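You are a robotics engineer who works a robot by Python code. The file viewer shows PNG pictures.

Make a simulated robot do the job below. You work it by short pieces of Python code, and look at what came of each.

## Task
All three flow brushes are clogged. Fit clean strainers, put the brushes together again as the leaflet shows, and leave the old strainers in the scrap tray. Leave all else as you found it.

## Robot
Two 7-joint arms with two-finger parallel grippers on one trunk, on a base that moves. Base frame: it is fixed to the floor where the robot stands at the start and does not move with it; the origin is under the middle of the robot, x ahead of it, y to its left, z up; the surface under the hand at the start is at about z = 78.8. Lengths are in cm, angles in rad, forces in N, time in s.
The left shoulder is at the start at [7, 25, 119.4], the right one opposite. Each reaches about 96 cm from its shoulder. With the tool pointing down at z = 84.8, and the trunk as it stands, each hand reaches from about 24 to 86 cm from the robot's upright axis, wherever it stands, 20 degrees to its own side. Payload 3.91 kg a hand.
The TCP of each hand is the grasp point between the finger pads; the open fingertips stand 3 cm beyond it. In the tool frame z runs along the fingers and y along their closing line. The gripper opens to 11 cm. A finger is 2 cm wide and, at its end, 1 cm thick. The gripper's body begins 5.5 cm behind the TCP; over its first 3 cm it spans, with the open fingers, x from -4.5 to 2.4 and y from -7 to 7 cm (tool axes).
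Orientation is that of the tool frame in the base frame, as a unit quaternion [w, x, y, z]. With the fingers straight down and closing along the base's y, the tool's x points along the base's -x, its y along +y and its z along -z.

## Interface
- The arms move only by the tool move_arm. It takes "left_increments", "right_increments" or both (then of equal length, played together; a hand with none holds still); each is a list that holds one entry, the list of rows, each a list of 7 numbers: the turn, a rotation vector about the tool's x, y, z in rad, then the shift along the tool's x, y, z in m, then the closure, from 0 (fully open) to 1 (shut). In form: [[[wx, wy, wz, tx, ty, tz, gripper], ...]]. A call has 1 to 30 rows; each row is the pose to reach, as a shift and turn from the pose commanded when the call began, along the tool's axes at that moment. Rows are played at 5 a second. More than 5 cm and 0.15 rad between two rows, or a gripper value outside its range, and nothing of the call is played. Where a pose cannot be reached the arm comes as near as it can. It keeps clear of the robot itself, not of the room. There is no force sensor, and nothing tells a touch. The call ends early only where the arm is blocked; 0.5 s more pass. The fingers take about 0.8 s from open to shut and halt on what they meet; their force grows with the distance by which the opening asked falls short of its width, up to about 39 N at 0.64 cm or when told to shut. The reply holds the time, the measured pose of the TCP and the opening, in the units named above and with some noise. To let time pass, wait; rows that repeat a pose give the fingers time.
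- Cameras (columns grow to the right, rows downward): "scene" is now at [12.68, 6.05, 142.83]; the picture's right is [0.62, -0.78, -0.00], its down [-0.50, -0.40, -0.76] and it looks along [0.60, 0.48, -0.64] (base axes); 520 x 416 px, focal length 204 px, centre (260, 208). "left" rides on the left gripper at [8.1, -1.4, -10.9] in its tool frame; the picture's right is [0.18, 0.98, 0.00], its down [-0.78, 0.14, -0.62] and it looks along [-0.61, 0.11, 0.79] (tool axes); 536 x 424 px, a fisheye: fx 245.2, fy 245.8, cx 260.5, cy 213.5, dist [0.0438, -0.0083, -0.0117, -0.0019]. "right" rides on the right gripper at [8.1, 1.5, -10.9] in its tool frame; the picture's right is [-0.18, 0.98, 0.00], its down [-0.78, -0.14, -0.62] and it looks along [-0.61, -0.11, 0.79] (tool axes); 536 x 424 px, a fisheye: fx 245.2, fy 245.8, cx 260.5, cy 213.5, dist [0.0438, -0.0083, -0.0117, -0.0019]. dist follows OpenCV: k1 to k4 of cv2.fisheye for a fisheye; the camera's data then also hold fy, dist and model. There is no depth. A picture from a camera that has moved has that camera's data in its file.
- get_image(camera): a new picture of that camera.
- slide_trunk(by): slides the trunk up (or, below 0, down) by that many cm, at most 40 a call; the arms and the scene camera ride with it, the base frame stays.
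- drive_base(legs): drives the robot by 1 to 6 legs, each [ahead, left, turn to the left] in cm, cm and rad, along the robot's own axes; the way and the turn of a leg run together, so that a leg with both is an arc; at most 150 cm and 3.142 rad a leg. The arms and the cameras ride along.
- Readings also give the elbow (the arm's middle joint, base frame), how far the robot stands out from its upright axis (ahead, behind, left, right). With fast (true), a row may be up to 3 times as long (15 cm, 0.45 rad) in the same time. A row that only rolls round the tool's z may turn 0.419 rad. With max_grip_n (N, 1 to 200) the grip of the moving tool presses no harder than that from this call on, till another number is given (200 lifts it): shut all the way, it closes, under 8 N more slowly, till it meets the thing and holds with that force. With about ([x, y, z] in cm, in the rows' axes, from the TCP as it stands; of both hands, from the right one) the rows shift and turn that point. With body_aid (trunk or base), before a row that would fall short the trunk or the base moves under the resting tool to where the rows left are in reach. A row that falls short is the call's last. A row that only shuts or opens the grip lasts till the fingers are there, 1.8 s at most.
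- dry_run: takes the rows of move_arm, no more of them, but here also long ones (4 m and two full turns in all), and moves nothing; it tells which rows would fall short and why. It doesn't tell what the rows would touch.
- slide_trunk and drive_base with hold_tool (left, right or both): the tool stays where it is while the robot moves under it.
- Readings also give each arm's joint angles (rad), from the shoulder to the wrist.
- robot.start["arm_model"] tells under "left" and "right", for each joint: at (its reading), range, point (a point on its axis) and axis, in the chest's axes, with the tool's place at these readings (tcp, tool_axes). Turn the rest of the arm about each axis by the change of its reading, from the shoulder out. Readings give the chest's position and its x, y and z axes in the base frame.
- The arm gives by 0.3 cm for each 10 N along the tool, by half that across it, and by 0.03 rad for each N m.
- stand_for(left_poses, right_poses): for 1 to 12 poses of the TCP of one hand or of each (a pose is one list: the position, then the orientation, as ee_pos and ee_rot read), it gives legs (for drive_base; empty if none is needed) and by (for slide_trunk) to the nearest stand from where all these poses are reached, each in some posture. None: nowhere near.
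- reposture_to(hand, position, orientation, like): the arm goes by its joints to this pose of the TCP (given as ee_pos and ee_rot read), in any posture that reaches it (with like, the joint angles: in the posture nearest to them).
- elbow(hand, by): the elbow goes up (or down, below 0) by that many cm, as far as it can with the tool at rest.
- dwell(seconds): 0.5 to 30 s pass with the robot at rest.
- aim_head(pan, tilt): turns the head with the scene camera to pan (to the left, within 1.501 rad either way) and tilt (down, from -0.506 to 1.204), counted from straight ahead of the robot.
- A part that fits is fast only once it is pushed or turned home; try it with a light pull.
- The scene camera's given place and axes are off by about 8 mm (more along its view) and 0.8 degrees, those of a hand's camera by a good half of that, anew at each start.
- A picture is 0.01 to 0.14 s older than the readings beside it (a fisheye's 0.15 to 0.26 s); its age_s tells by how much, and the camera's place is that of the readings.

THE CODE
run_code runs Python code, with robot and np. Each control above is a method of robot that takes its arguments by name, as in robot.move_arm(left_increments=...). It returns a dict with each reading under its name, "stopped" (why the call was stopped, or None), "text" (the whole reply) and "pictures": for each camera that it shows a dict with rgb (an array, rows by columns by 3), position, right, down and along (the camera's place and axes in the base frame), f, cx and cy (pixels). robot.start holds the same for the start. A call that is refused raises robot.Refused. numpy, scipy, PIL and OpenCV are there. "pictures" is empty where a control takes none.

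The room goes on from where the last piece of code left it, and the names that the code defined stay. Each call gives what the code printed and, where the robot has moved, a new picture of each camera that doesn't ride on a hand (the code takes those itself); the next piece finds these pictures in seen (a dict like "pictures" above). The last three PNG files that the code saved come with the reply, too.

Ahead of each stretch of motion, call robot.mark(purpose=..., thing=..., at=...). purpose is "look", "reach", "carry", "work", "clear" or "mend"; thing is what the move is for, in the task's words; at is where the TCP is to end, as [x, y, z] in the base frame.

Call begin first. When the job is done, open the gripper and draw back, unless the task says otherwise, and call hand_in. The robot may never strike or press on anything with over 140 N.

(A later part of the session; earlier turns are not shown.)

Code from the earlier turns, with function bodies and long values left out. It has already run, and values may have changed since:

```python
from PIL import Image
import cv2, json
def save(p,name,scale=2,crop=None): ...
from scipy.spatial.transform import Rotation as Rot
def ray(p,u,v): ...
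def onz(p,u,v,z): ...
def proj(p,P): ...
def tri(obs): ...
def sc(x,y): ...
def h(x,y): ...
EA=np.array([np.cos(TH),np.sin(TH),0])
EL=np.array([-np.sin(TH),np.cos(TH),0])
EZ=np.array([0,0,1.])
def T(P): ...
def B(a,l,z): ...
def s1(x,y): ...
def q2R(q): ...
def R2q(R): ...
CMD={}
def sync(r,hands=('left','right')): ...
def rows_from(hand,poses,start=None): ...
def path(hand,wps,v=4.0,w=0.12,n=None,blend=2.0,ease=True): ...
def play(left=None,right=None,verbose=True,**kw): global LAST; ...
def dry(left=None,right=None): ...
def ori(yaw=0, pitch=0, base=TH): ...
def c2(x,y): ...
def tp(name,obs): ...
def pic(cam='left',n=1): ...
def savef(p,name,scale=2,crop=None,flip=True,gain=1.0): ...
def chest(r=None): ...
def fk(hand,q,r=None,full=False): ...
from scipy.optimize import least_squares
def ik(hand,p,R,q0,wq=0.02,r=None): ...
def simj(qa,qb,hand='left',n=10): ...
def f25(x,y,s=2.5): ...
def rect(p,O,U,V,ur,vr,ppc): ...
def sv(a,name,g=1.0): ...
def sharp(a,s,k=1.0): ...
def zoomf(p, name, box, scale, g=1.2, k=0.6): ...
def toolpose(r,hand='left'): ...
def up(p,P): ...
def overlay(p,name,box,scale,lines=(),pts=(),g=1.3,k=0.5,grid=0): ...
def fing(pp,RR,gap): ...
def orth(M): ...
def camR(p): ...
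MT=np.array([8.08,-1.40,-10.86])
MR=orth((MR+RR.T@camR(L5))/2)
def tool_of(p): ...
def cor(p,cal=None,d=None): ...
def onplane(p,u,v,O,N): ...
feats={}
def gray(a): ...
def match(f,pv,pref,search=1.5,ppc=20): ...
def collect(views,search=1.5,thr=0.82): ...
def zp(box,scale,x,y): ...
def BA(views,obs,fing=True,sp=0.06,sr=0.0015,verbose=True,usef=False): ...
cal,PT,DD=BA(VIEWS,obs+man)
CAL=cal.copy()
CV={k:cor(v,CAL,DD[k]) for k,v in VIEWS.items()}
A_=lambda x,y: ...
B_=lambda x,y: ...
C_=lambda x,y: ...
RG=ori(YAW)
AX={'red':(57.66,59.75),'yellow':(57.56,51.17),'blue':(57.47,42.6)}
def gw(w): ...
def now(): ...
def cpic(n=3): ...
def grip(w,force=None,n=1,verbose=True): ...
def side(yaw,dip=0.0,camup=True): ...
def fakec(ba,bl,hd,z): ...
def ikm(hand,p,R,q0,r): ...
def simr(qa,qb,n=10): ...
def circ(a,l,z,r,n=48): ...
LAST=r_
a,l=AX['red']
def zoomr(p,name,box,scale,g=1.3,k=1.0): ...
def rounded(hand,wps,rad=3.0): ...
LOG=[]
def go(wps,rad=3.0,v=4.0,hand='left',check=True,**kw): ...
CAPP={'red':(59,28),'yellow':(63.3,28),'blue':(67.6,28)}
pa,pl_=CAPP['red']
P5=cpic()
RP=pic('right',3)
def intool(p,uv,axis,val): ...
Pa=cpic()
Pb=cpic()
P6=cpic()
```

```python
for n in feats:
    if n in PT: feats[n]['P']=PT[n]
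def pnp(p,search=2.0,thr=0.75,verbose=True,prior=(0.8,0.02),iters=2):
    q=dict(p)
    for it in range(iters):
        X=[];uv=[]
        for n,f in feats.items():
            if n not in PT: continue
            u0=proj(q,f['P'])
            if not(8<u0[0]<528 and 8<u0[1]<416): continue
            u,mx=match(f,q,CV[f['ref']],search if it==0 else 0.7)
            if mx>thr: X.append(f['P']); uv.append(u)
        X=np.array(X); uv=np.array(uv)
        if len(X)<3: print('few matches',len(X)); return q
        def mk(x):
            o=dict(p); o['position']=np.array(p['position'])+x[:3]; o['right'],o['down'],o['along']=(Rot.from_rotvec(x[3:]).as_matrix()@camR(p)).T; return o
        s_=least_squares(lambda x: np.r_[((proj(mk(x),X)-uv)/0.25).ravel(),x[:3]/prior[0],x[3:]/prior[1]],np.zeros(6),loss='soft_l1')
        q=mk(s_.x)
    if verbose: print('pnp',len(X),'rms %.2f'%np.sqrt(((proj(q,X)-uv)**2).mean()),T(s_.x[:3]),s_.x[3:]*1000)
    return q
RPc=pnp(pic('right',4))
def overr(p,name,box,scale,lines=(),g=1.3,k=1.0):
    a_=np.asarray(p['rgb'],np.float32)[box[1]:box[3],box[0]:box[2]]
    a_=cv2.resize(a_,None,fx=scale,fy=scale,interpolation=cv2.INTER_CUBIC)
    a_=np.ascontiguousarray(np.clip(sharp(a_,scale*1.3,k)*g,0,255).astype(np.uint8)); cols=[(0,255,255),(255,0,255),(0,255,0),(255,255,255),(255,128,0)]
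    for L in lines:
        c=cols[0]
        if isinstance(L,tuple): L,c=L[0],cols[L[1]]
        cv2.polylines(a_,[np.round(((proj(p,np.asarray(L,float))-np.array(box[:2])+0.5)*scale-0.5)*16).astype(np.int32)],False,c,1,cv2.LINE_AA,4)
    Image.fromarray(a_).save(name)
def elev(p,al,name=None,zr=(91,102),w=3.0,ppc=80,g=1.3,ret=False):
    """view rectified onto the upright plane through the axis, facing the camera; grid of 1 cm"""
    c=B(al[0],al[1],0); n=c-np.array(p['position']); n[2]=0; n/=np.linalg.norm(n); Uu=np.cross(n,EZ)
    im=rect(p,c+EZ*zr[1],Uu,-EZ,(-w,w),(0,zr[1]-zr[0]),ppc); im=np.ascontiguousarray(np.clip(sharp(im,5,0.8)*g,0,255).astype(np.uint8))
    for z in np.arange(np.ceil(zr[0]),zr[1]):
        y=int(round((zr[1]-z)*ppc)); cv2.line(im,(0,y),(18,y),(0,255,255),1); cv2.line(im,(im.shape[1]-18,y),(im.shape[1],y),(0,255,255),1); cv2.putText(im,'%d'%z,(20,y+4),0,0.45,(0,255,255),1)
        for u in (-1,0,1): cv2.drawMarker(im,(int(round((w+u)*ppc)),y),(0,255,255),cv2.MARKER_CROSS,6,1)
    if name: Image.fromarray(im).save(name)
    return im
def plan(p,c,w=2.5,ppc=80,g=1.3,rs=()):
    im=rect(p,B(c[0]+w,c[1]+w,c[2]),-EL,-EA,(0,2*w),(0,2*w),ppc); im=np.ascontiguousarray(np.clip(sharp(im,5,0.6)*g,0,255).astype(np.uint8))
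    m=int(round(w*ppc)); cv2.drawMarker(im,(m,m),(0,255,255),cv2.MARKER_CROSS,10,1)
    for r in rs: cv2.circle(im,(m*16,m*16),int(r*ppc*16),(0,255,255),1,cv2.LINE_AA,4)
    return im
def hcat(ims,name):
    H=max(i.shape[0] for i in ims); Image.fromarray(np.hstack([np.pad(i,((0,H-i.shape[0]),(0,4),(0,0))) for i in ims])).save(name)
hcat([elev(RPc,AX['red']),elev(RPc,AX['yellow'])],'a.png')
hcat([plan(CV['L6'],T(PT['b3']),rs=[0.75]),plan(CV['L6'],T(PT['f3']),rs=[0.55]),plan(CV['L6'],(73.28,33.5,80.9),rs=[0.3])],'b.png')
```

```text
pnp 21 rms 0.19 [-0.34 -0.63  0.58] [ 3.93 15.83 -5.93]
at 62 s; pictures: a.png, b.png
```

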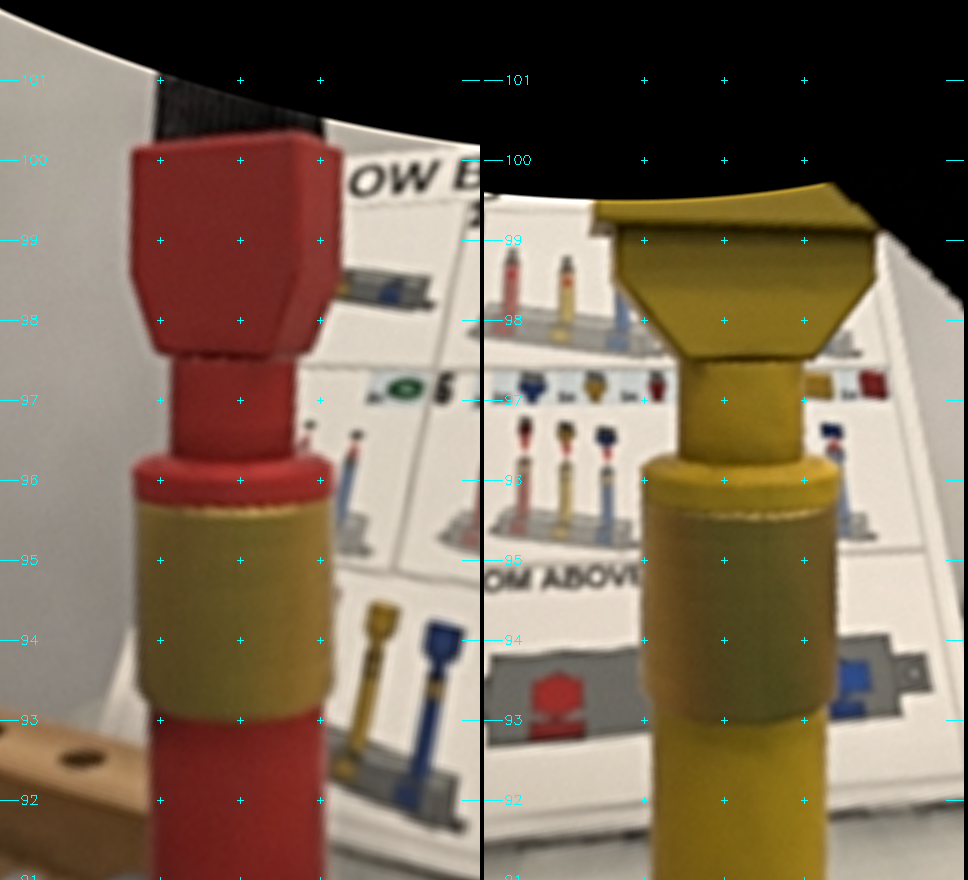

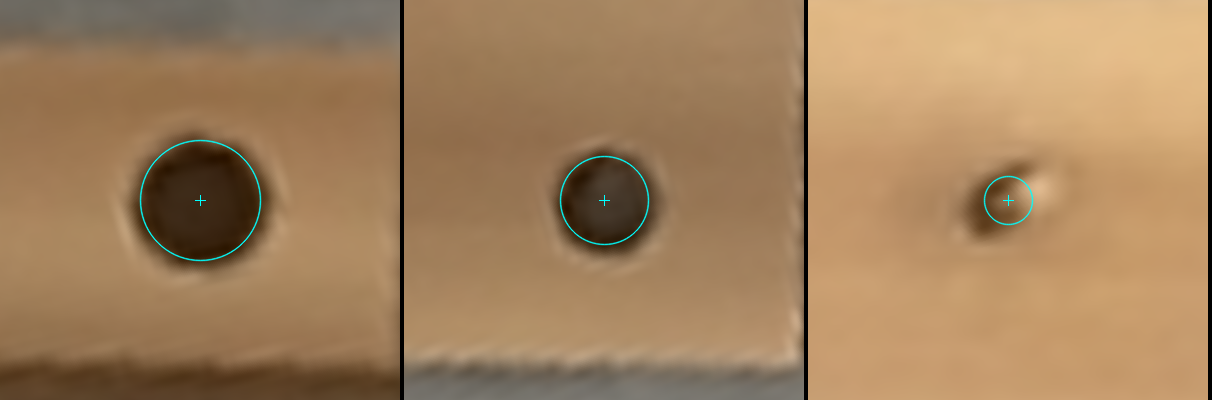

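```python
ZH=101.3
go([(B(a,l,ZH),RG,gw(3.8))],v=2.0)
Pa=cpic(); grip(0,30); Pb=cpic()
robot.mark(purpose='work',thing='head of the red flow brush (pull off)',at=list(map(float,B(a,l,ZH+1.5))))
play(left=path('left',[(B(a,l,ZH+1.5),RG)],v=0.4,ease=False)); print('right',T(LAST['right_ee_pos']),LAST['right_finger_gap'])
RP=pic('right',3); Pc=cpic()
def withpose(p,ref):
    """right picture p with the mount correction found for ref (a pnp result made from raw picture ref_raw)"""
    q=dict(p); Rr=camR(p); q['position']=np.array(p['position'])+Rr@RC_t; q['right'],q['down'],q['along']=(Rr@RC_R).T; return q
raw=RP; RPc=pnp(RP); RC_t=camR(raw).T@(RPc['position']-raw['position']); RC_R=camR(raw).T@camR(RPc)
elev(RPc,AX['red'],'a.png')
def cropf(p,box,scale,g=1.4,k=0.6):
    a_=np.asarray(p['rgb'],np.float32)[::-1,::-1][box[1]:box[3],box[0]:box[2]]
    a_=cv2.resize(a_,None,fx=scale,fy=scale,interpolation=cv2.INTER_CUBIC); return np.clip(sharp(a_,scale,k)*g,0,255).astype(np.uint8)
BX=(230,190,330,310)
hcat([cropf(p_,BX,5) for p_ in (Pa,Pb,Pc)],'b.png')
```

```text
left t 63.0 T [ 57.64  59.96 101.27] err [-0.02  0.21 -0.03] rot err [1. 6. 3.] gap 3.82 q [1.593, 0.932, -1.897, 2.182, 1.405, -1.312, 1.267]
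   elbow [ 45.21  93.33 130.46]
left t 64.2 T [ 57.54  59.88 101.32] err [-0.12  0.13  0.02] rot err [-5.  3.  0.] gap 2.28 q [1.593, 0.929, -1.897, 2.182, 1.403, -1.318, 1.271]
left t 65.5 T [ 57.77  59.61 102.83] err [ 0.11 -0.14  0.03] rot err [-5.  3.  0.] gap 2.28 q [1.616, 0.929, -1.876, 2.19, 1.435, -1.342, 1.272]
right [56.51 59.33 89.2 ] 2.04
pnp 22 rms 0.26 [-0.31 -0.73  0.52] [ 8.21 14.08 -5.67]
at 65 s; pictures: scene, a.png, b.png
```

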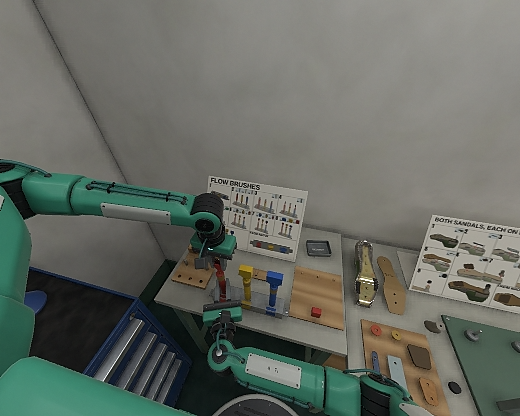

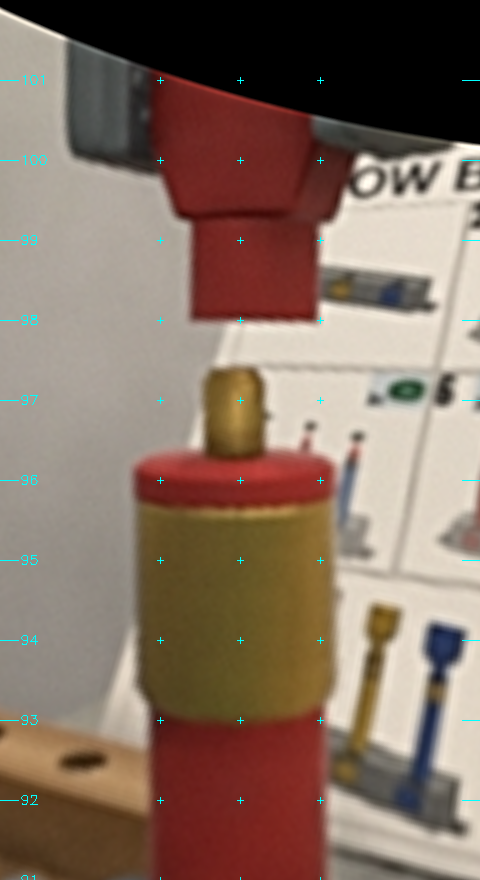

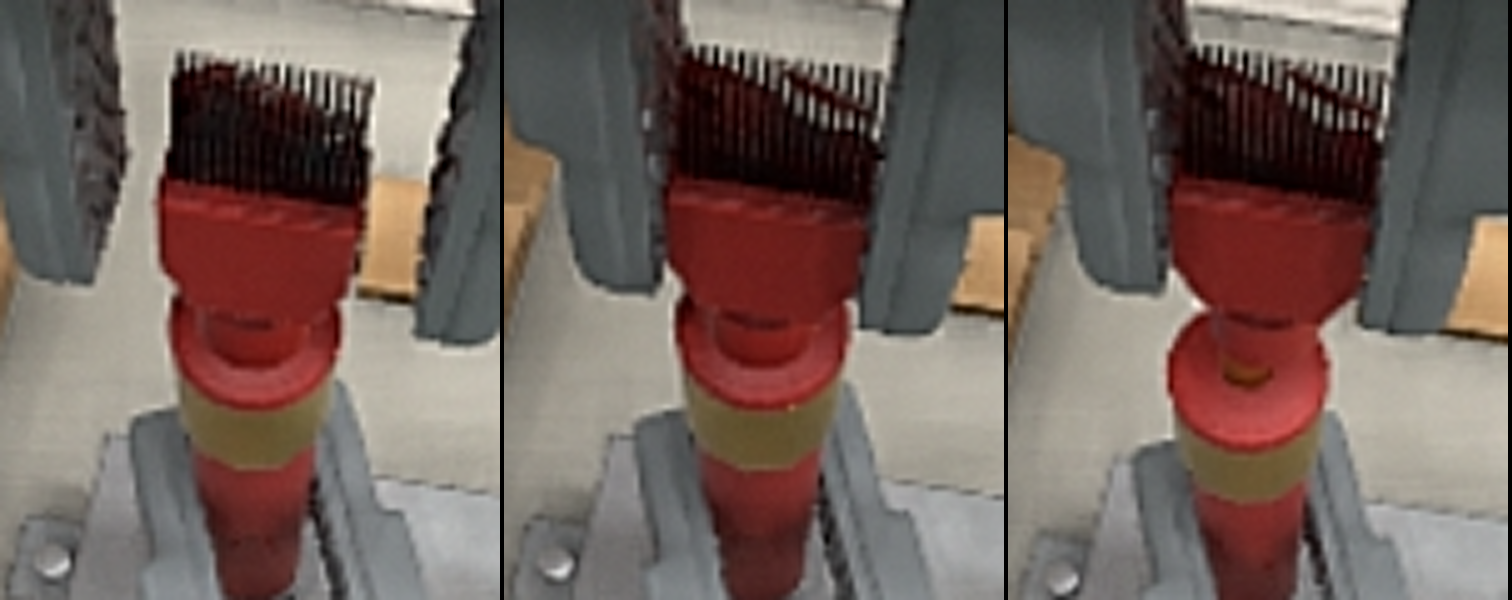

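```python
Pq=[]
for p_ in (Pa,Pb,Pc):
    q=pnp(p_,search=0.8,prior=(0.15,0.004)); Pq.append(q)
    Rc=camR(q); Rt_=Rc@MR.T@Rot.from_rotvec(CAL[3:6]).as_matrix().T; print('reading',T(tool_of(p_)[0]),'pnp',T(q['position']-Rt_@(MT+CAL[:3])),Rot.from_matrix(RG.T@Rt_).as_rotvec()*1000)
hcat([plan(p_,(a,l,96.15),w=2.0,rs=[1.2,0.375]) for p_ in (Pa,Pb,Pc)],'a.png')
hcat([plan(p_,(a,l,96.15),w=2.0,rs=[1.2,0.375]) for p_ in Pq],'b.png')
```

```text
pnp 7 rms 0.90 [-0.09  0.06  0.19] [ 0.38 -1.49  0.75]
reading [ 57.48  59.82 101.2 ] pnp [ 57.41  59.88 101.4 ] [ 2.1   1.57 -0.98]
pnp 7 rms 0.87 [-0.07  0.27  0.05] [-3.05 -2.95  4.65]
reading [ 57.56  59.57 101.27] pnp [ 57.5   59.84 101.34] [ 1.3   1.81 -3.48]
pnp 7 rms 0.11 [-0.12 -0.02 -0.03] [0.82 1.8  0.71]
reading [ 57.68  59.6  102.95] pnp [ 57.55  59.6  102.91] [-3.78  3.87 -1.14]
at 65 s; pictures: a.png, b.png
```

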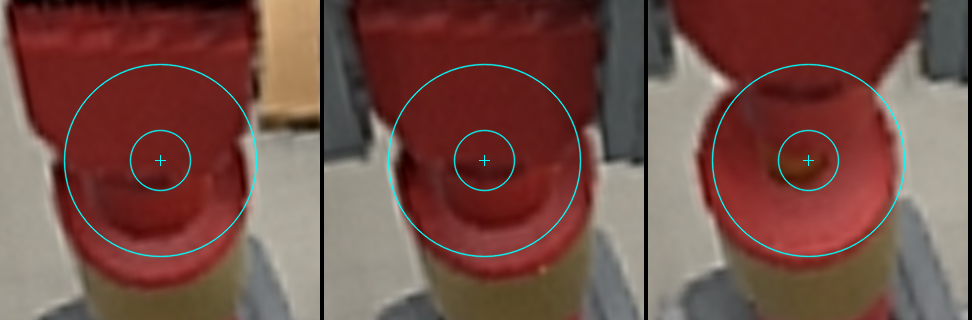

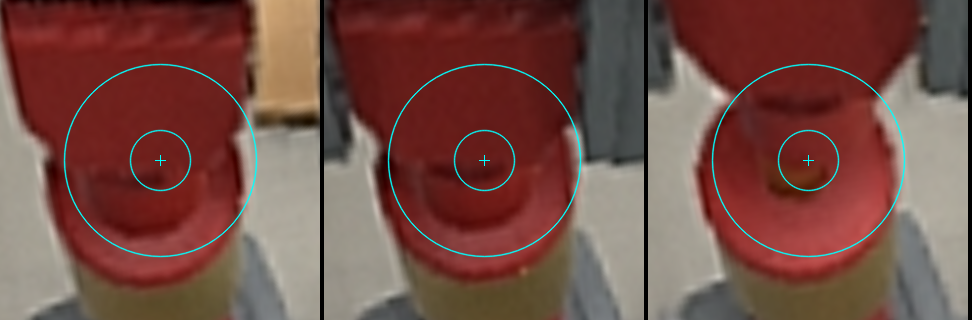

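```python
PIN={'blue':(73.28,33.5),'red':(73.17,27.57),'yellow':(73.08,21.61)}
pa,pl_=PIN['red']
robot.mark(purpose='carry',thing='head of the red flow brush',at=list(map(float,B(pa,pl_,85.95))))
go([(B(a,l,104.5),RG,None,2.5),(B(65,57,104.5),RG),(B(72,33,101),RG),(B(pa,pl_,94),RG),(B(pa,pl_,88.2),RG,None,3.0)],rad=[1,4,4,3])
P5=cpic(); savef(P5,'a.png',2.5,gain=1.2)
Image.fromarray(cropf(P5,(230,190,330,310),9)).save('b.png')
```

```text
left t 69.5 T [73.28 27.3  88.28] err [ 0.11 -0.27  0.08] rot err [-3.  4.  0.] gap 2.28 q [1.353, -0.038, -1.873, 1.103, 1.499, -1.216, 1.185]
   elbow [ 58.37  59.   120.46]
at 70 s; pictures: scene, a.png, b.png
```

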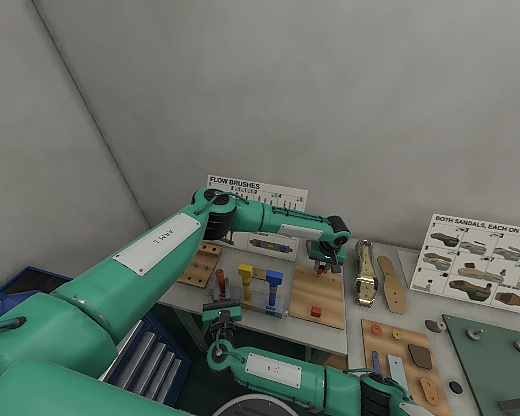

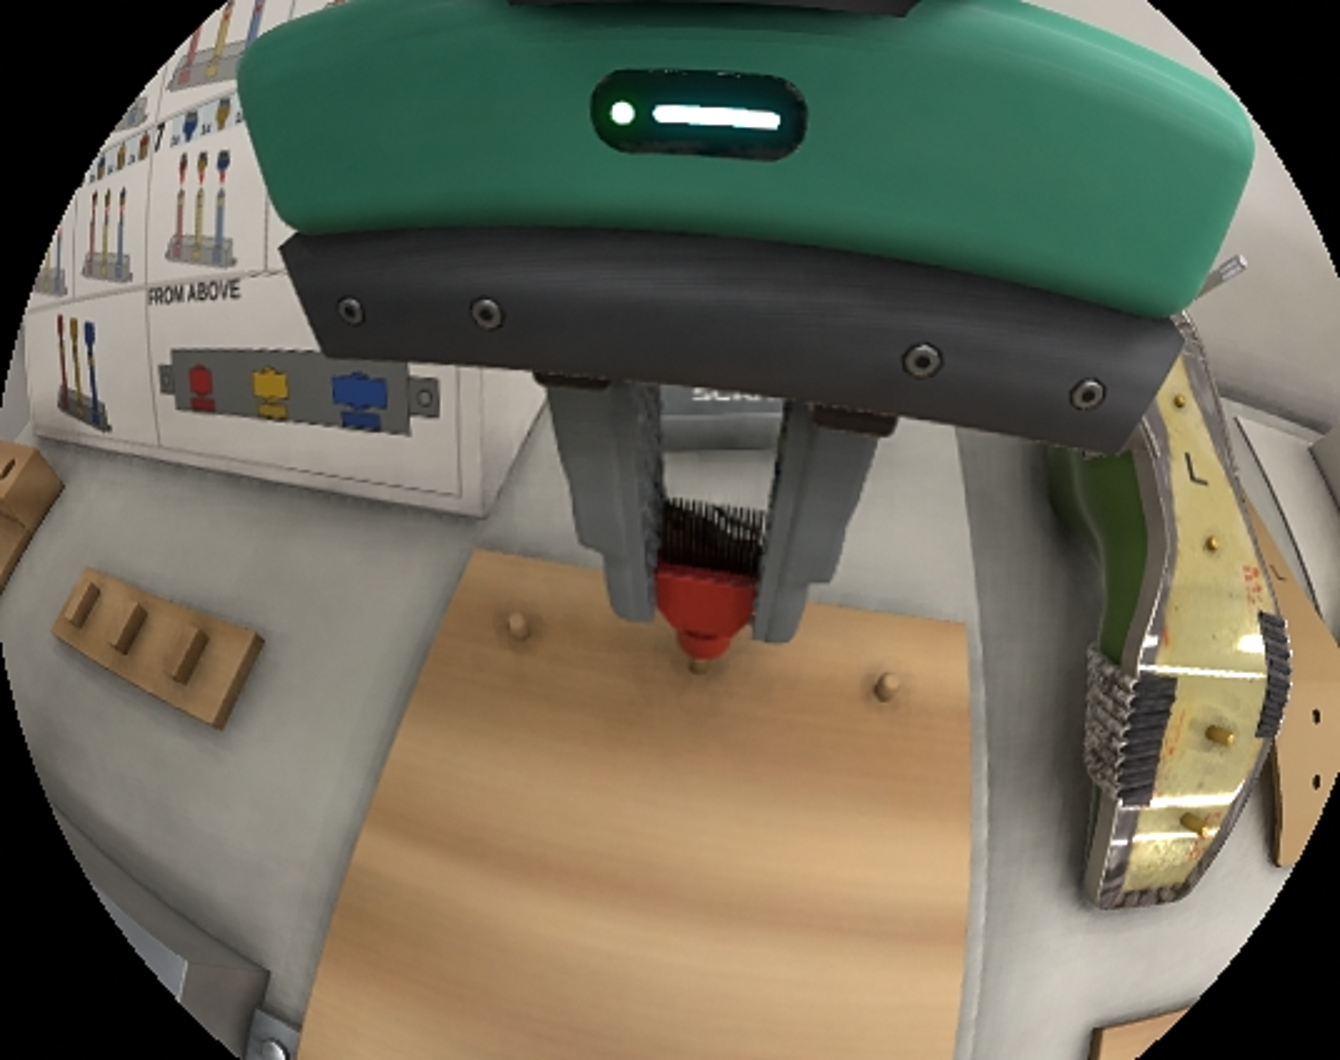

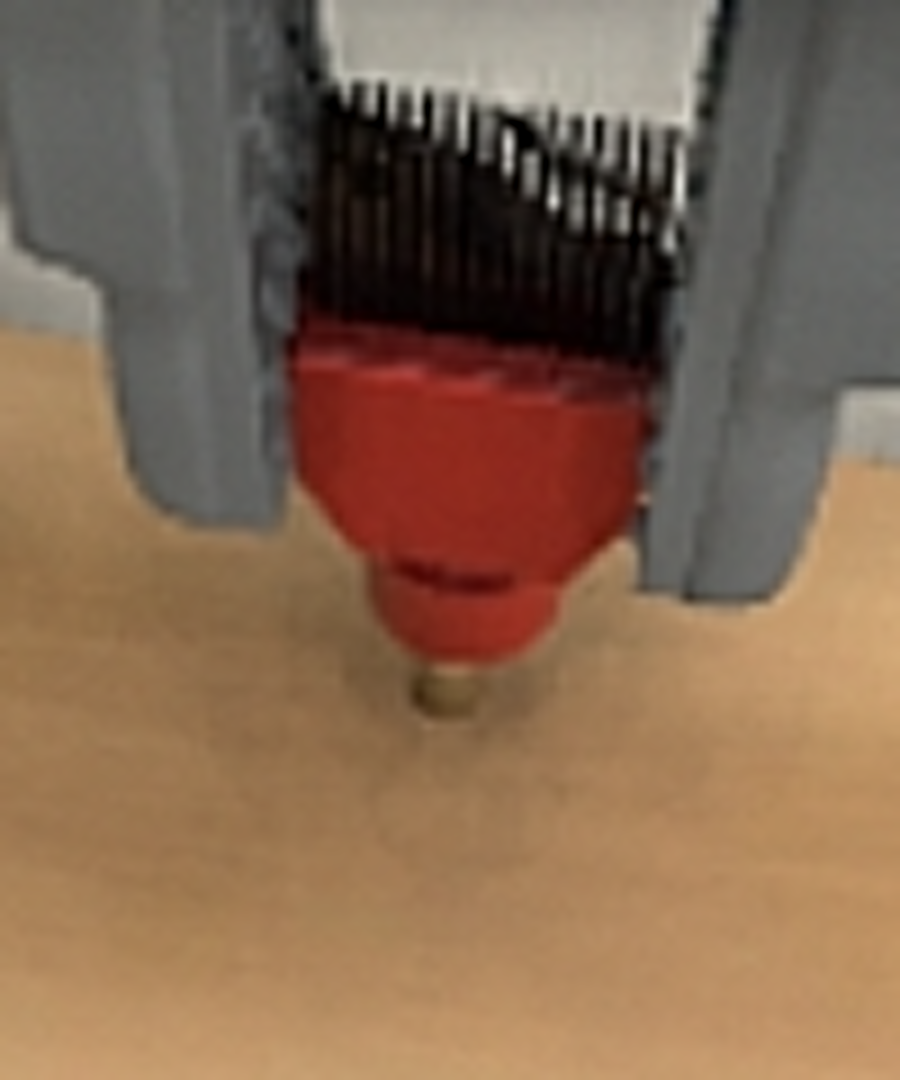

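```python
from scipy.ndimage import map_coordinates, gaussian_filter1d
def samp(p,P):
    uv=proj(p,P); im=np.asarray(p['rgb'],np.float32)
    return np.stack([map_coordinates(im[...,c],[uv[...,1],uv[...,0]],order=3,mode='nearest') for c in range(3)],-1)
def fitcirc(p,c,z,r,arc=(110,250),span=0.25,free_r=False,iters=3,sign=None,verbose=True):
    """edge fit of a level circle; angles from +a towards +l, 180 = side facing the robot"""
    c=np.array(c[:2],float); arcs=arc if isinstance(arc[0],(tuple,list)) else [arc]
    th=np.radians(np.concatenate([np.arange(a0,a1+1,5) for a0,a1 in arcs])); D=np.stack([np.cos(th),np.sin(th)],1)
    for it in range(iters):
        ds=np.arange(-span,span+1e-6,0.01); pts=c+D[:,None,:]*(r+ds)[None,:,None]
        P=pts[...,:1]*EA+pts[...,1:]*EL+z*EZ; v=samp(p,P)
        g=gaussian_filter1d(v,2.5,axis=1,order=1,mode='nearest')
        m=np.linalg.norm(g,axis=2) if sign is None else np.maximum(0,g@np.array(sign,float))
        k=(m*np.exp(-0.5*(ds/span)**2)).argmax(1); w=m[np.arange(len(k)),k]; E=pts[np.arange(len(k)),k]; w=np.sqrt(w/(w.max()+1e-9))
        f=lambda x: w*(np.linalg.norm(E-x[:2],axis=1)-(x[2] if free_r else r))
        s_=least_squares(f,np.r_[c,r],loss='soft_l1',f_scale=0.02); c=s_.x[:2]
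        if free_r: r=s_.x[2]
        span=max(0.1,span*0.6)
    if verbose: print('circle',c,'z %.2f r %.3f'%(z,r),'rms %.3f'%np.sqrt(np.mean(s_.fun**2)))
    return c,r
P5q=pnp(P5,search=0.8,prior=(0.1,0.003))
def tcp_of(q):
    Rt_=camR(q)@MR.T@Rot.from_rotvec(CAL[3:6]).as_matrix().T; return T(q['position']-Rt_@(MT+CAL[:3]))
t5=tcp_of(P5q); print(t5)
c1,_=fitcirc(P5q,t5,t5[2]-5.1,0.775,arc=[(100,155),(205,260)],free_r=True)
c1,_=fitcirc(P5q,t5,t5[2]-5.1,0.775,arc=[(100,155),(205,260)])
cs=[fitcirc(P5q,PIN[k],80.8,0.3,arc=(110,250),span=0.2,sign=(1,1,1))[0] for k in ('blue','red','yellow')]
hcat([plan(P5q,(*c1,t5[2]-5.1),w=1.5,ppc=120,rs=[0.775])]+[plan(P5q,(*c,80.8),w=1.2,ppc=120,rs=[0.3]) for c in cs],'a.png')
tp('pin1 top',[(P5q,*f25(516,621)),(CV['L6'],*zp((280,220),6,909,556)),(CV['L7'],*zp((350,235),8,665,113))])
tp('pin3 top',[(P5q,*f25(893,681)),(CV['L6'],*zp((280,220),6,1198,561)),(CV['L7'],*zp((350,235),8,1034,166))])
tp('board BL',[(P5q,*f25(476,548)),(CV['L6'],*zp((280,220),6,808,467)),(CV['L7'],*zp((350,235),8,531,20))])
tp('board BR',[(P5q,*f25(966,624)),(CV['L6'],*zp((280,220),6,1234,489)),(CV['L7'],*zp((350,235),8,1066,97))])
tp('shoe stud',[(P5q,*f25(1230,740)),(CV['L7'],*zp((350,235),8,1348,215))])
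tp('shoe stud2',[(P5q,*f25(1213,543)),(CV['L7'],*f25(1293,583))])
tp('shoe toe',[(P5q,*f25(1140,900)),(CV['L7'],*f25(1278,722))])
```

```text
pnp 15 rms 0.42 [ 0.02  0.07 -0.07] [0.38 3.45 0.68]
[73.13 27.4  88.11]
circle [73.12 27.45] z 83.01 r 0.783 rms 0.007
circle [73.11 27.45] z 83.01 r 0.775 rms 0.007
circle [73.17 33.53] z 80.80 r 0.300 rms 0.005
circle [73.11 27.58] z 80.80 r 0.300 rms 0.009
circle [73.03 21.65] z 80.80 r 0.300 rms 0.006
pin1 top [73.24 33.54 81.58] [0.01 0.05 0.04]
pin3 top [73.07 21.59 81.54] [0.08 0.06 0.07]
board BL [76.15 36.37 80.72] [0.09 0.05 0.1 ]
board BR [75.79 18.76 80.91] [0.07 0.03 0.05]
shoe stud [71.15 10.27 83.38] [0.17 0.17]
shoe stud2 [76.44 11.76 86.4 ] [0.05 0.05]
shoe toe [66.41 12.12 80.42] [0.19 0.19]
at 70 s; pictures: a.png
```

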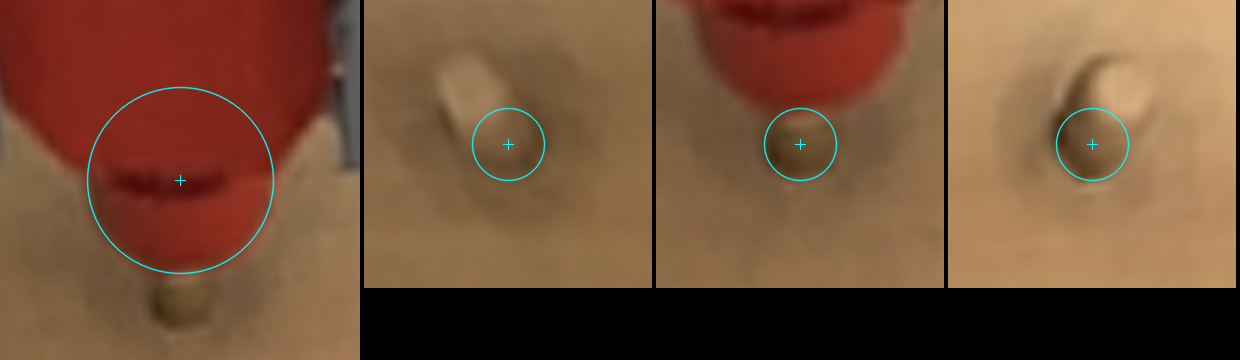

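```python
def cmdT(): return T(CMD['left'][0])
c=cmdT(); c[:2]+=cs[1]-c1
go([(B(c[0],c[1],87.2),RG),(B(c[0],c[1],86.0),RG)],v=0.7,rad=0)
Pa=pnp(cpic(),search=0.8,prior=(0.1,0.003)); t5=tcp_of(Pa); print(t5)
fitcirc(Pa,t5,t5[2]-5.1,0.775,arc=[(100,155),(205,260)])
Image.fromarray(cropf(Pa,(230,190,330,310),9)).save('b.png')
```

```text
left t 70.7 T [73.33 27.6  86.69] err [ 0.17 -0.09  0.69] rot err [-2. -0.  0.] gap 2.28 q [1.321, -0.047, -1.876, 1.068, 1.48, -1.199, 1.169]
   elbow [ 57.92  58.55 119.37]
pnp 13 rms 0.46 [ 0.1   0.07 -0.09] [-2.17  4.7   1.18]
[73.24 27.74 86.45]
circle [73.22 27.79] z 81.35 r 0.775 rms 0.008
at 71 s; pictures: scene, b.png
```

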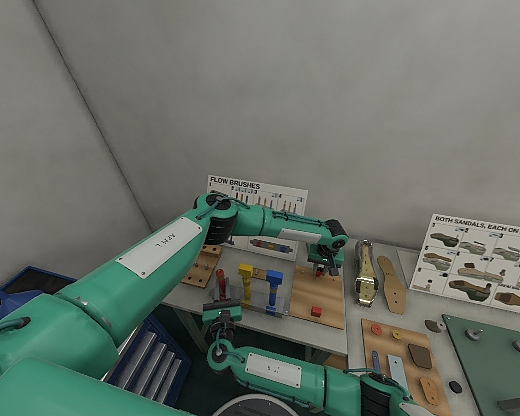

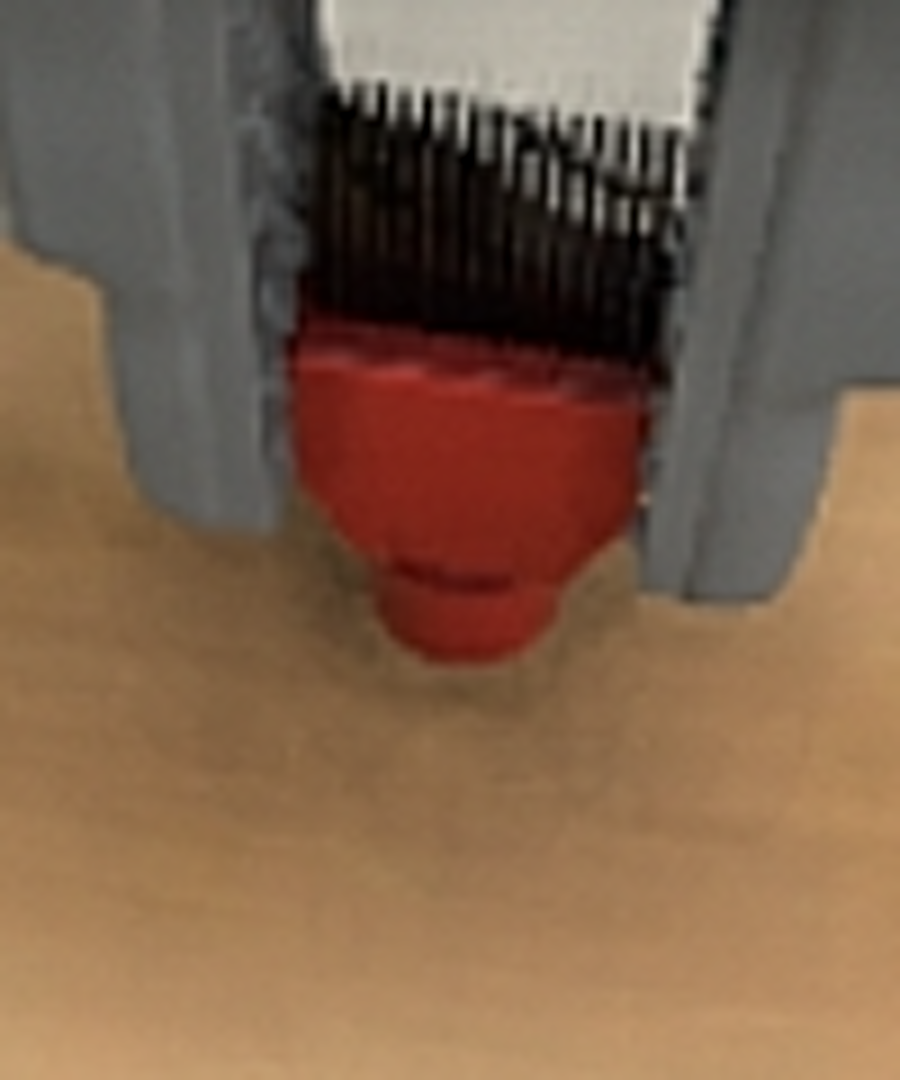

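```python
robot.mark(purpose='mend',thing='head of the red flow brush (onto its pin)',at=list(map(float,B(pa,pl_,85.95))))
c=cmdT()
go([(B(c[0]-0.05,c[1]-0.1,86.8),RG),(B(c[0]-0.1,c[1]-0.18,86.8),RG),(B(c[0]-0.1,c[1]-0.18,86.05),RG)],v=0.35,rad=0)
Pa=pnp(cpic(),search=0.8,prior=(0.1,0.003)); t5=tcp_of(Pa); print(t5)
fitcirc(Pa,t5,t5[2]-5.1,0.775,arc=[(100,155),(205,260)])
Image.fromarray(cropf(Pa,(230,190,330,310),9)).save('b.png')
```

```text
left t 72.4 T [73.13 27.55 86.62] err [0.07 0.03 0.57] rot err [-2.  2.  0.] gap 2.28 q [1.319, -0.045, -1.873, 1.073, 1.477, -1.204, 1.175]
   elbow [ 57.85  58.62 119.56]
pnp 12 rms 0.47 [ 0.11  0.12 -0.14] [-2.86  0.57  1.13]
[73.03 27.66 86.46]
circle [73.01 27.7 ] z 81.36 r 0.775 rms 0.011
at 72 s; pictures: scene, b.png
```

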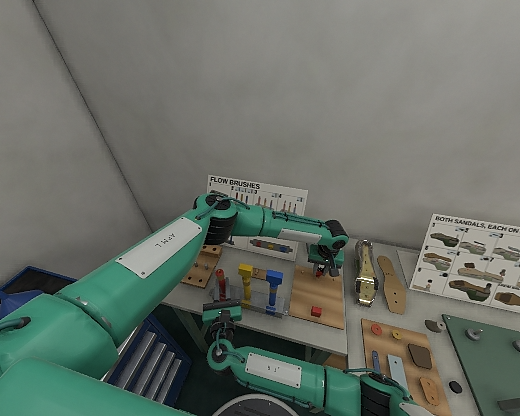

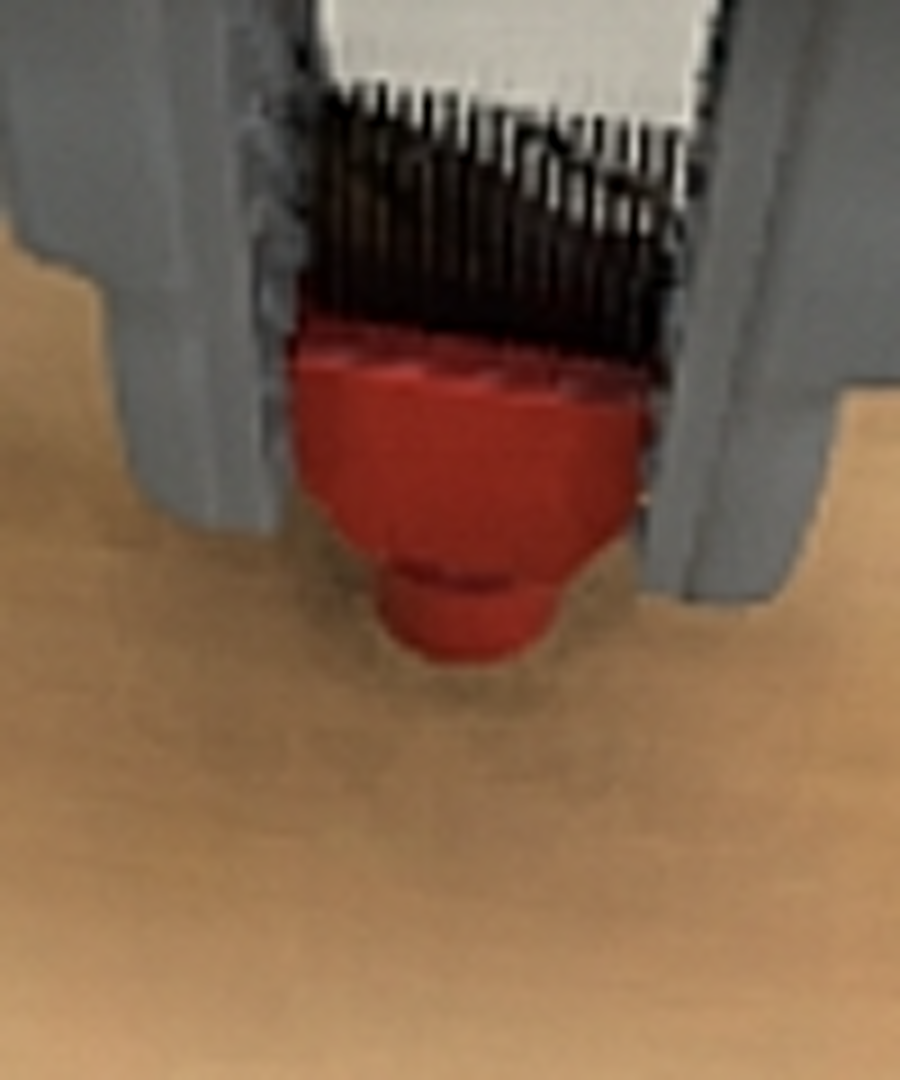

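```python
for P_,nm in ((P5q,'hover'),(Pa,'now')):
    t5=tcp_of(P_); print(nm,t5)
    cn,_=fitcirc(P_,t5,t5[2]-5.1,0.775,arc=[(100,155),(205,260)])
    cb=fitcirc(P_,PIN['blue'],80.8,0.3,arc=(110,250),span=0.25,sign=(1,1,1))[0]; cy=fitcirc(P_,PIN['yellow'],80.8,0.3,arc=(110,250),span=0.25,sign=(1,1,1))[0]
    print('mid',(cb+cy)/2,'spacing',np.linalg.norm(cb-cy),'pin-neck',(cb+cy)/2-cn)
hcat([plan(Pa,(*cn,t5[2]-5.1),w=1.5,ppc=120,rs=[0.775])]+[plan(Pa,(*c,80.8),w=1.2,ppc=120,rs=[0.3]) for c in (cb,cy)],'a.png')
savef(Pa,'b.png',2.5,gain=1.3)
```

```text
hover [73.13 27.4  88.11]
circle [73.11 27.45] z 83.01 r 0.775 rms 0.007
circle [73.17 33.53] z 80.80 r 0.300 rms 0.005
circle [73.03 21.65] z 80.80 r 0.300 rms 0.006
mid [73.1  27.59] spacing 11.878810961580122 pin-neck [-0.01  0.14]
now [73.03 27.66 86.46]
circle [73.01 27.7 ] z 81.36 r 0.775 rms 0.011
circle [73.15 33.48] z 80.80 r 0.300 rms 0.014
circle [73.03 21.66] z 80.80 r 0.300 rms 0.012
mid [73.09 27.57] spacing 11.82627316693067 pin-neck [ 0.08 -0.13]
at 72 s; pictures: a.png, b.png
```

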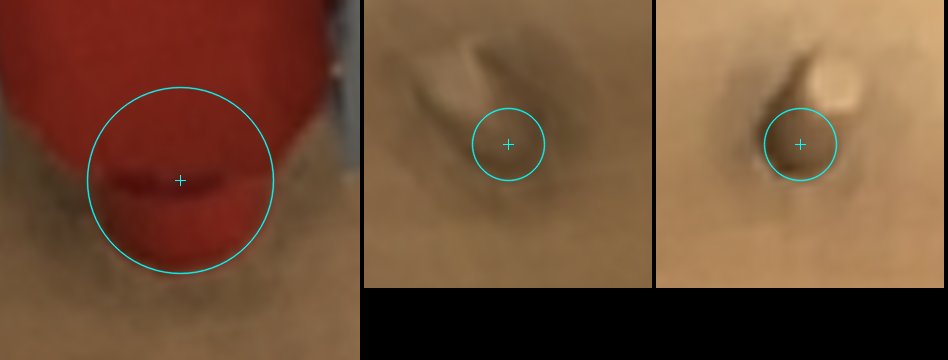

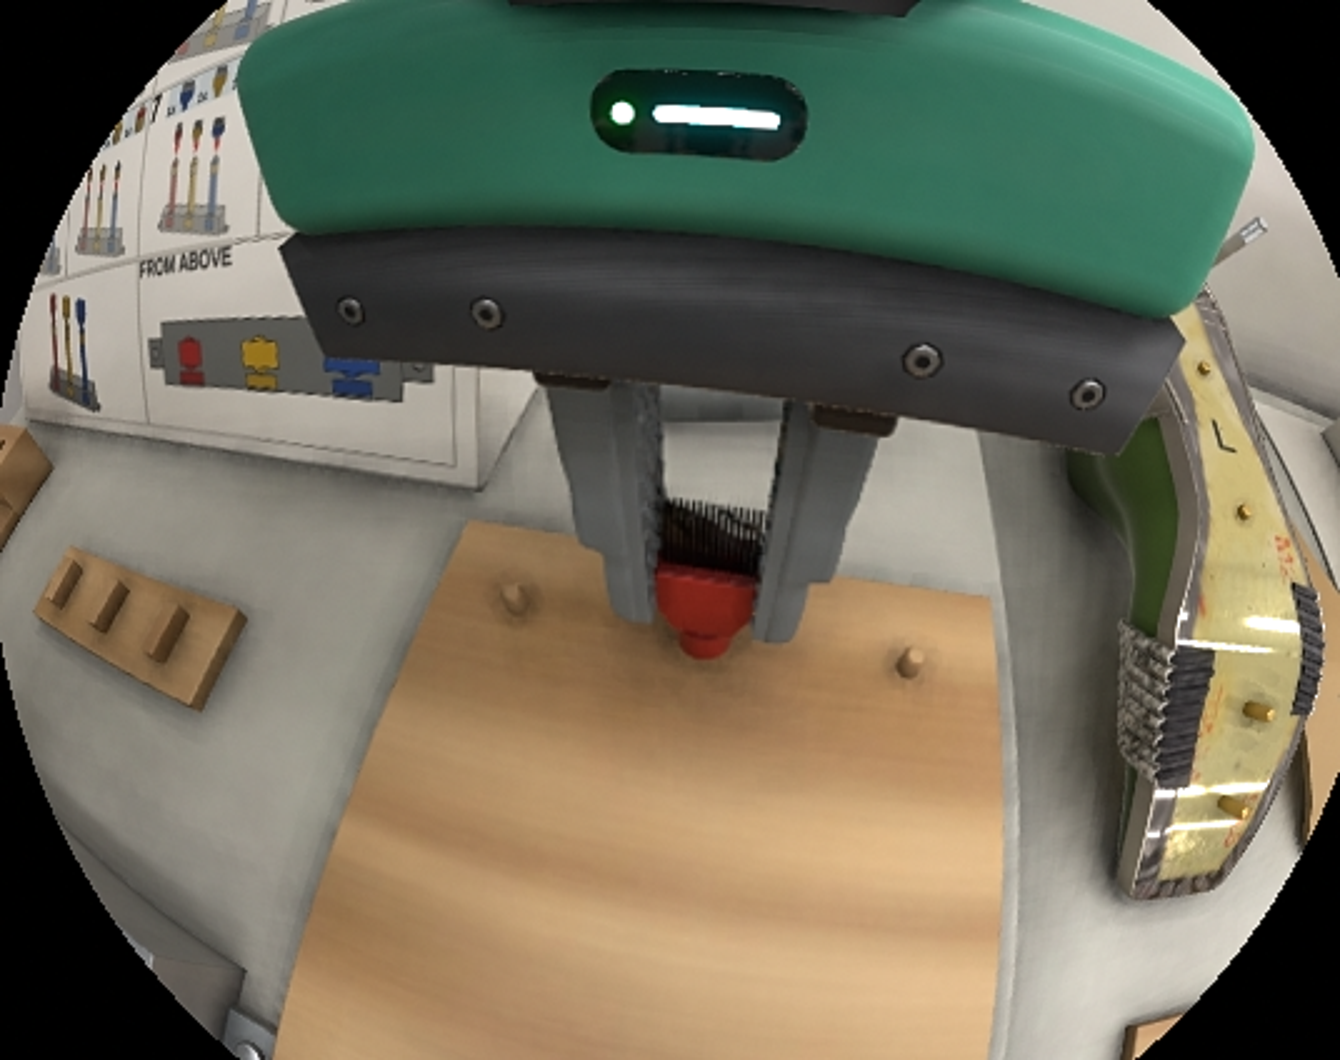

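```python
c=cmdT(); print(c)
play(left=[(B(c[0]+0.03,c[1]-0.03,86.45),RG,1),(B(c[0]+0.08,c[1]-0.08,86.45),RG,1),(B(c[0]+0.13,c[1]-0.13,86.42),RG,1),(B(c[0]+0.16,c[1]-0.17,86.38),RG,1),(B(c[0]+0.16,c[1]-0.17,86.2),RG,1),(B(c[0]+0.16,c[1]-0.17,86.0),RG,1)])
def pinrel(P_,depth=5.1,k=('blue','yellow')):
    t5=tcp_of(P_)
    cn,_=fitcirc(P_,t5,t5[2]-depth,0.775,arc=[(100,155),(205,260)],verbose=False)
    cb=fitcirc(P_,PIN['blue'],80.65,0.3,arc=(110,250),span=0.25,sign=(1,1,1),verbose=False)[0]; cy=fitcirc(P_,PIN['yellow'],80.65,0.3,arc=(110,250),span=0.25,sign=(1,1,1),verbose=False)[0]
    print('tcp',t5,'mid',(cb+cy)/2,'spacing %.2f'%np.linalg.norm(cb-cy),'pin-neck',(cb+cy)/2-cn)
Pa=pnp(cpic(),search=0.8,prior=(0.1,0.003)); pinrel(Pa)
Image.fromarray(cropf(Pa,(230,190,330,310),9)).save('b.png')
```

```text
[73.07 27.52 86.05]
left t 74.0 T [73.36 27.38 86.05] err [0.13 0.03 0.05] rot err [-4. -3.  0.] gap 2.28 q [1.323, -0.056, -1.897, 1.061, 1.487, -1.183, 1.175]
pnp 10 rms 0.49 [ 0.03  0.14 -0.08] [-0.4   4.1   2.66]
tcp [73.29 27.54 85.84] mid [73.23 27.63] spacing 11.98 pin-neck [-0.08  0.04]
at 74 s; pictures: scene, b.png
```

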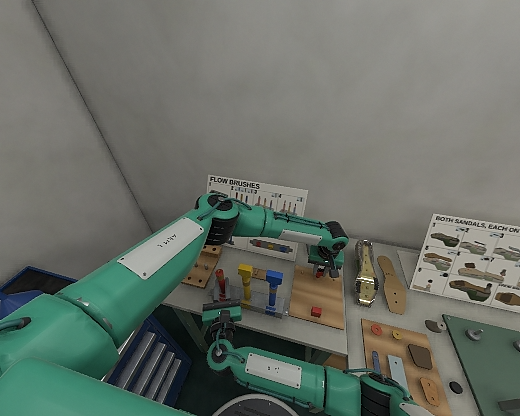

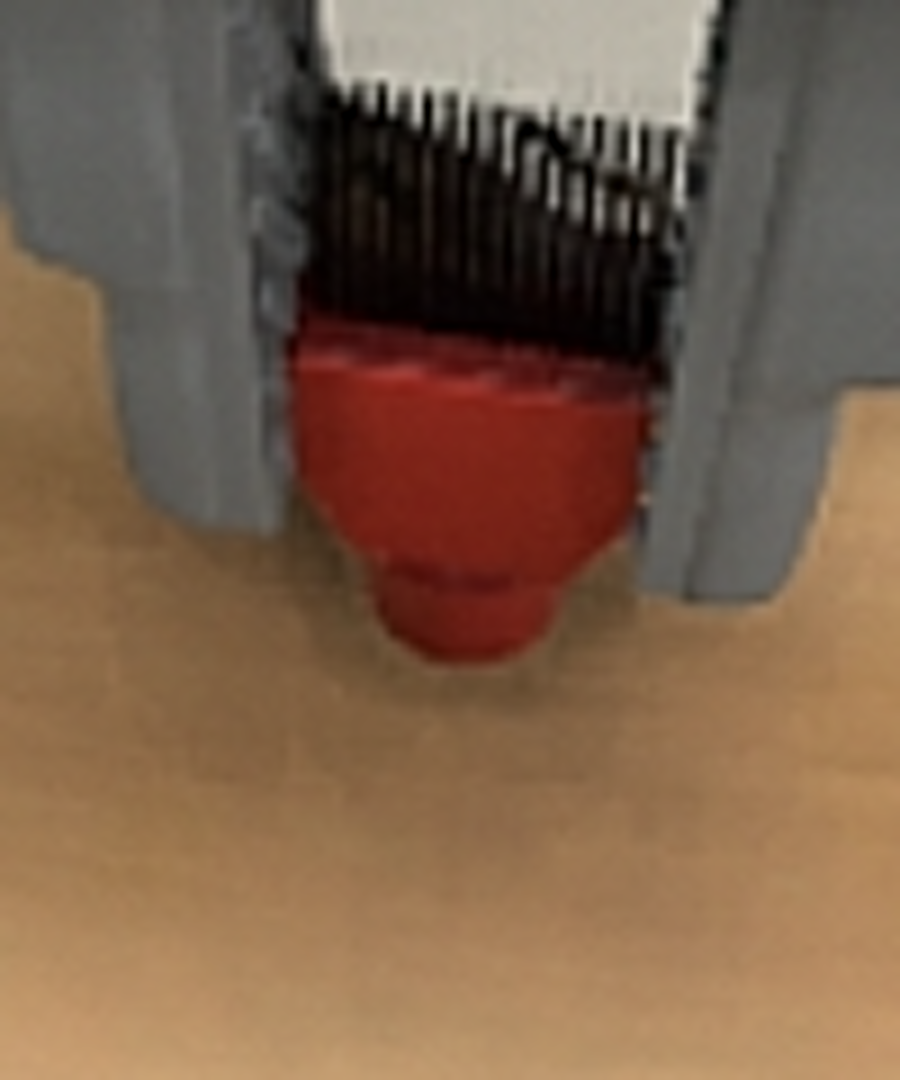

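```python
PARK={'redhead':cmdT().copy(),'redcap':np.array([59,28,84.45])}
robot.mark(purpose='clear',thing='head of the red flow brush',at=list(map(float,B(pa,pl_,93))))
grip(3.8); Pb=cpic()
c=cmdT(); a,l=57.55,59.8
robot.mark(purpose='reach',thing='nut of the red flow brush',at=list(map(float,B(a,l,97.2))))
go([(B(c[0],c[1],93),RG,None,2.5),(B(72,33,102),RG),(B(65,57,104.5),RG),(B(a,l,104.5),RG,gw(4.0)),(B(a,l,101.5),RG,None,2.5)],rad=[1,4,4,2])
P6=pnp(cpic(),search=0.8,prior=(0.1,0.003)); print(tcp_of(P6))
cn,rn=fitcirc(P6,(a,l),96.1,1.2,arc=[(0,100),(260,360)],free_r=True)
hcat([cropf(Pb,BX,6),cropf(P6,(230,200,330,320),6),plan(P6,(*cn,96.1),w=2,rs=[rn])],'a.png')
```

```text
left t 74.6 T [73.1  27.31 85.83] err [-0.12 -0.03 -0.17] rot err [-1.  4.  0.] gap 3.81 q [1.319, -0.058, -1.894, 1.058, 1.492, -1.185, 1.171]
left t 79.0 T [ 57.46  59.62 101.49] err [-0.09 -0.18 -0.01] rot err [-2.  2.  3.] gap 4.01 q [1.6, 0.925, -1.897, 2.19, 1.401, -1.316, 1.281]
   elbow [ 45.13  93.28 130.28]
pnp 7 rms 0.75 [-0.14  0.15 -0.01] [0.49 0.84 2.46]
[ 57.32  59.72 101.52]
circle [57.54 59.86] z 96.10 r 1.264 rms 0.010
at 79 s; pictures: scene, a.png
```

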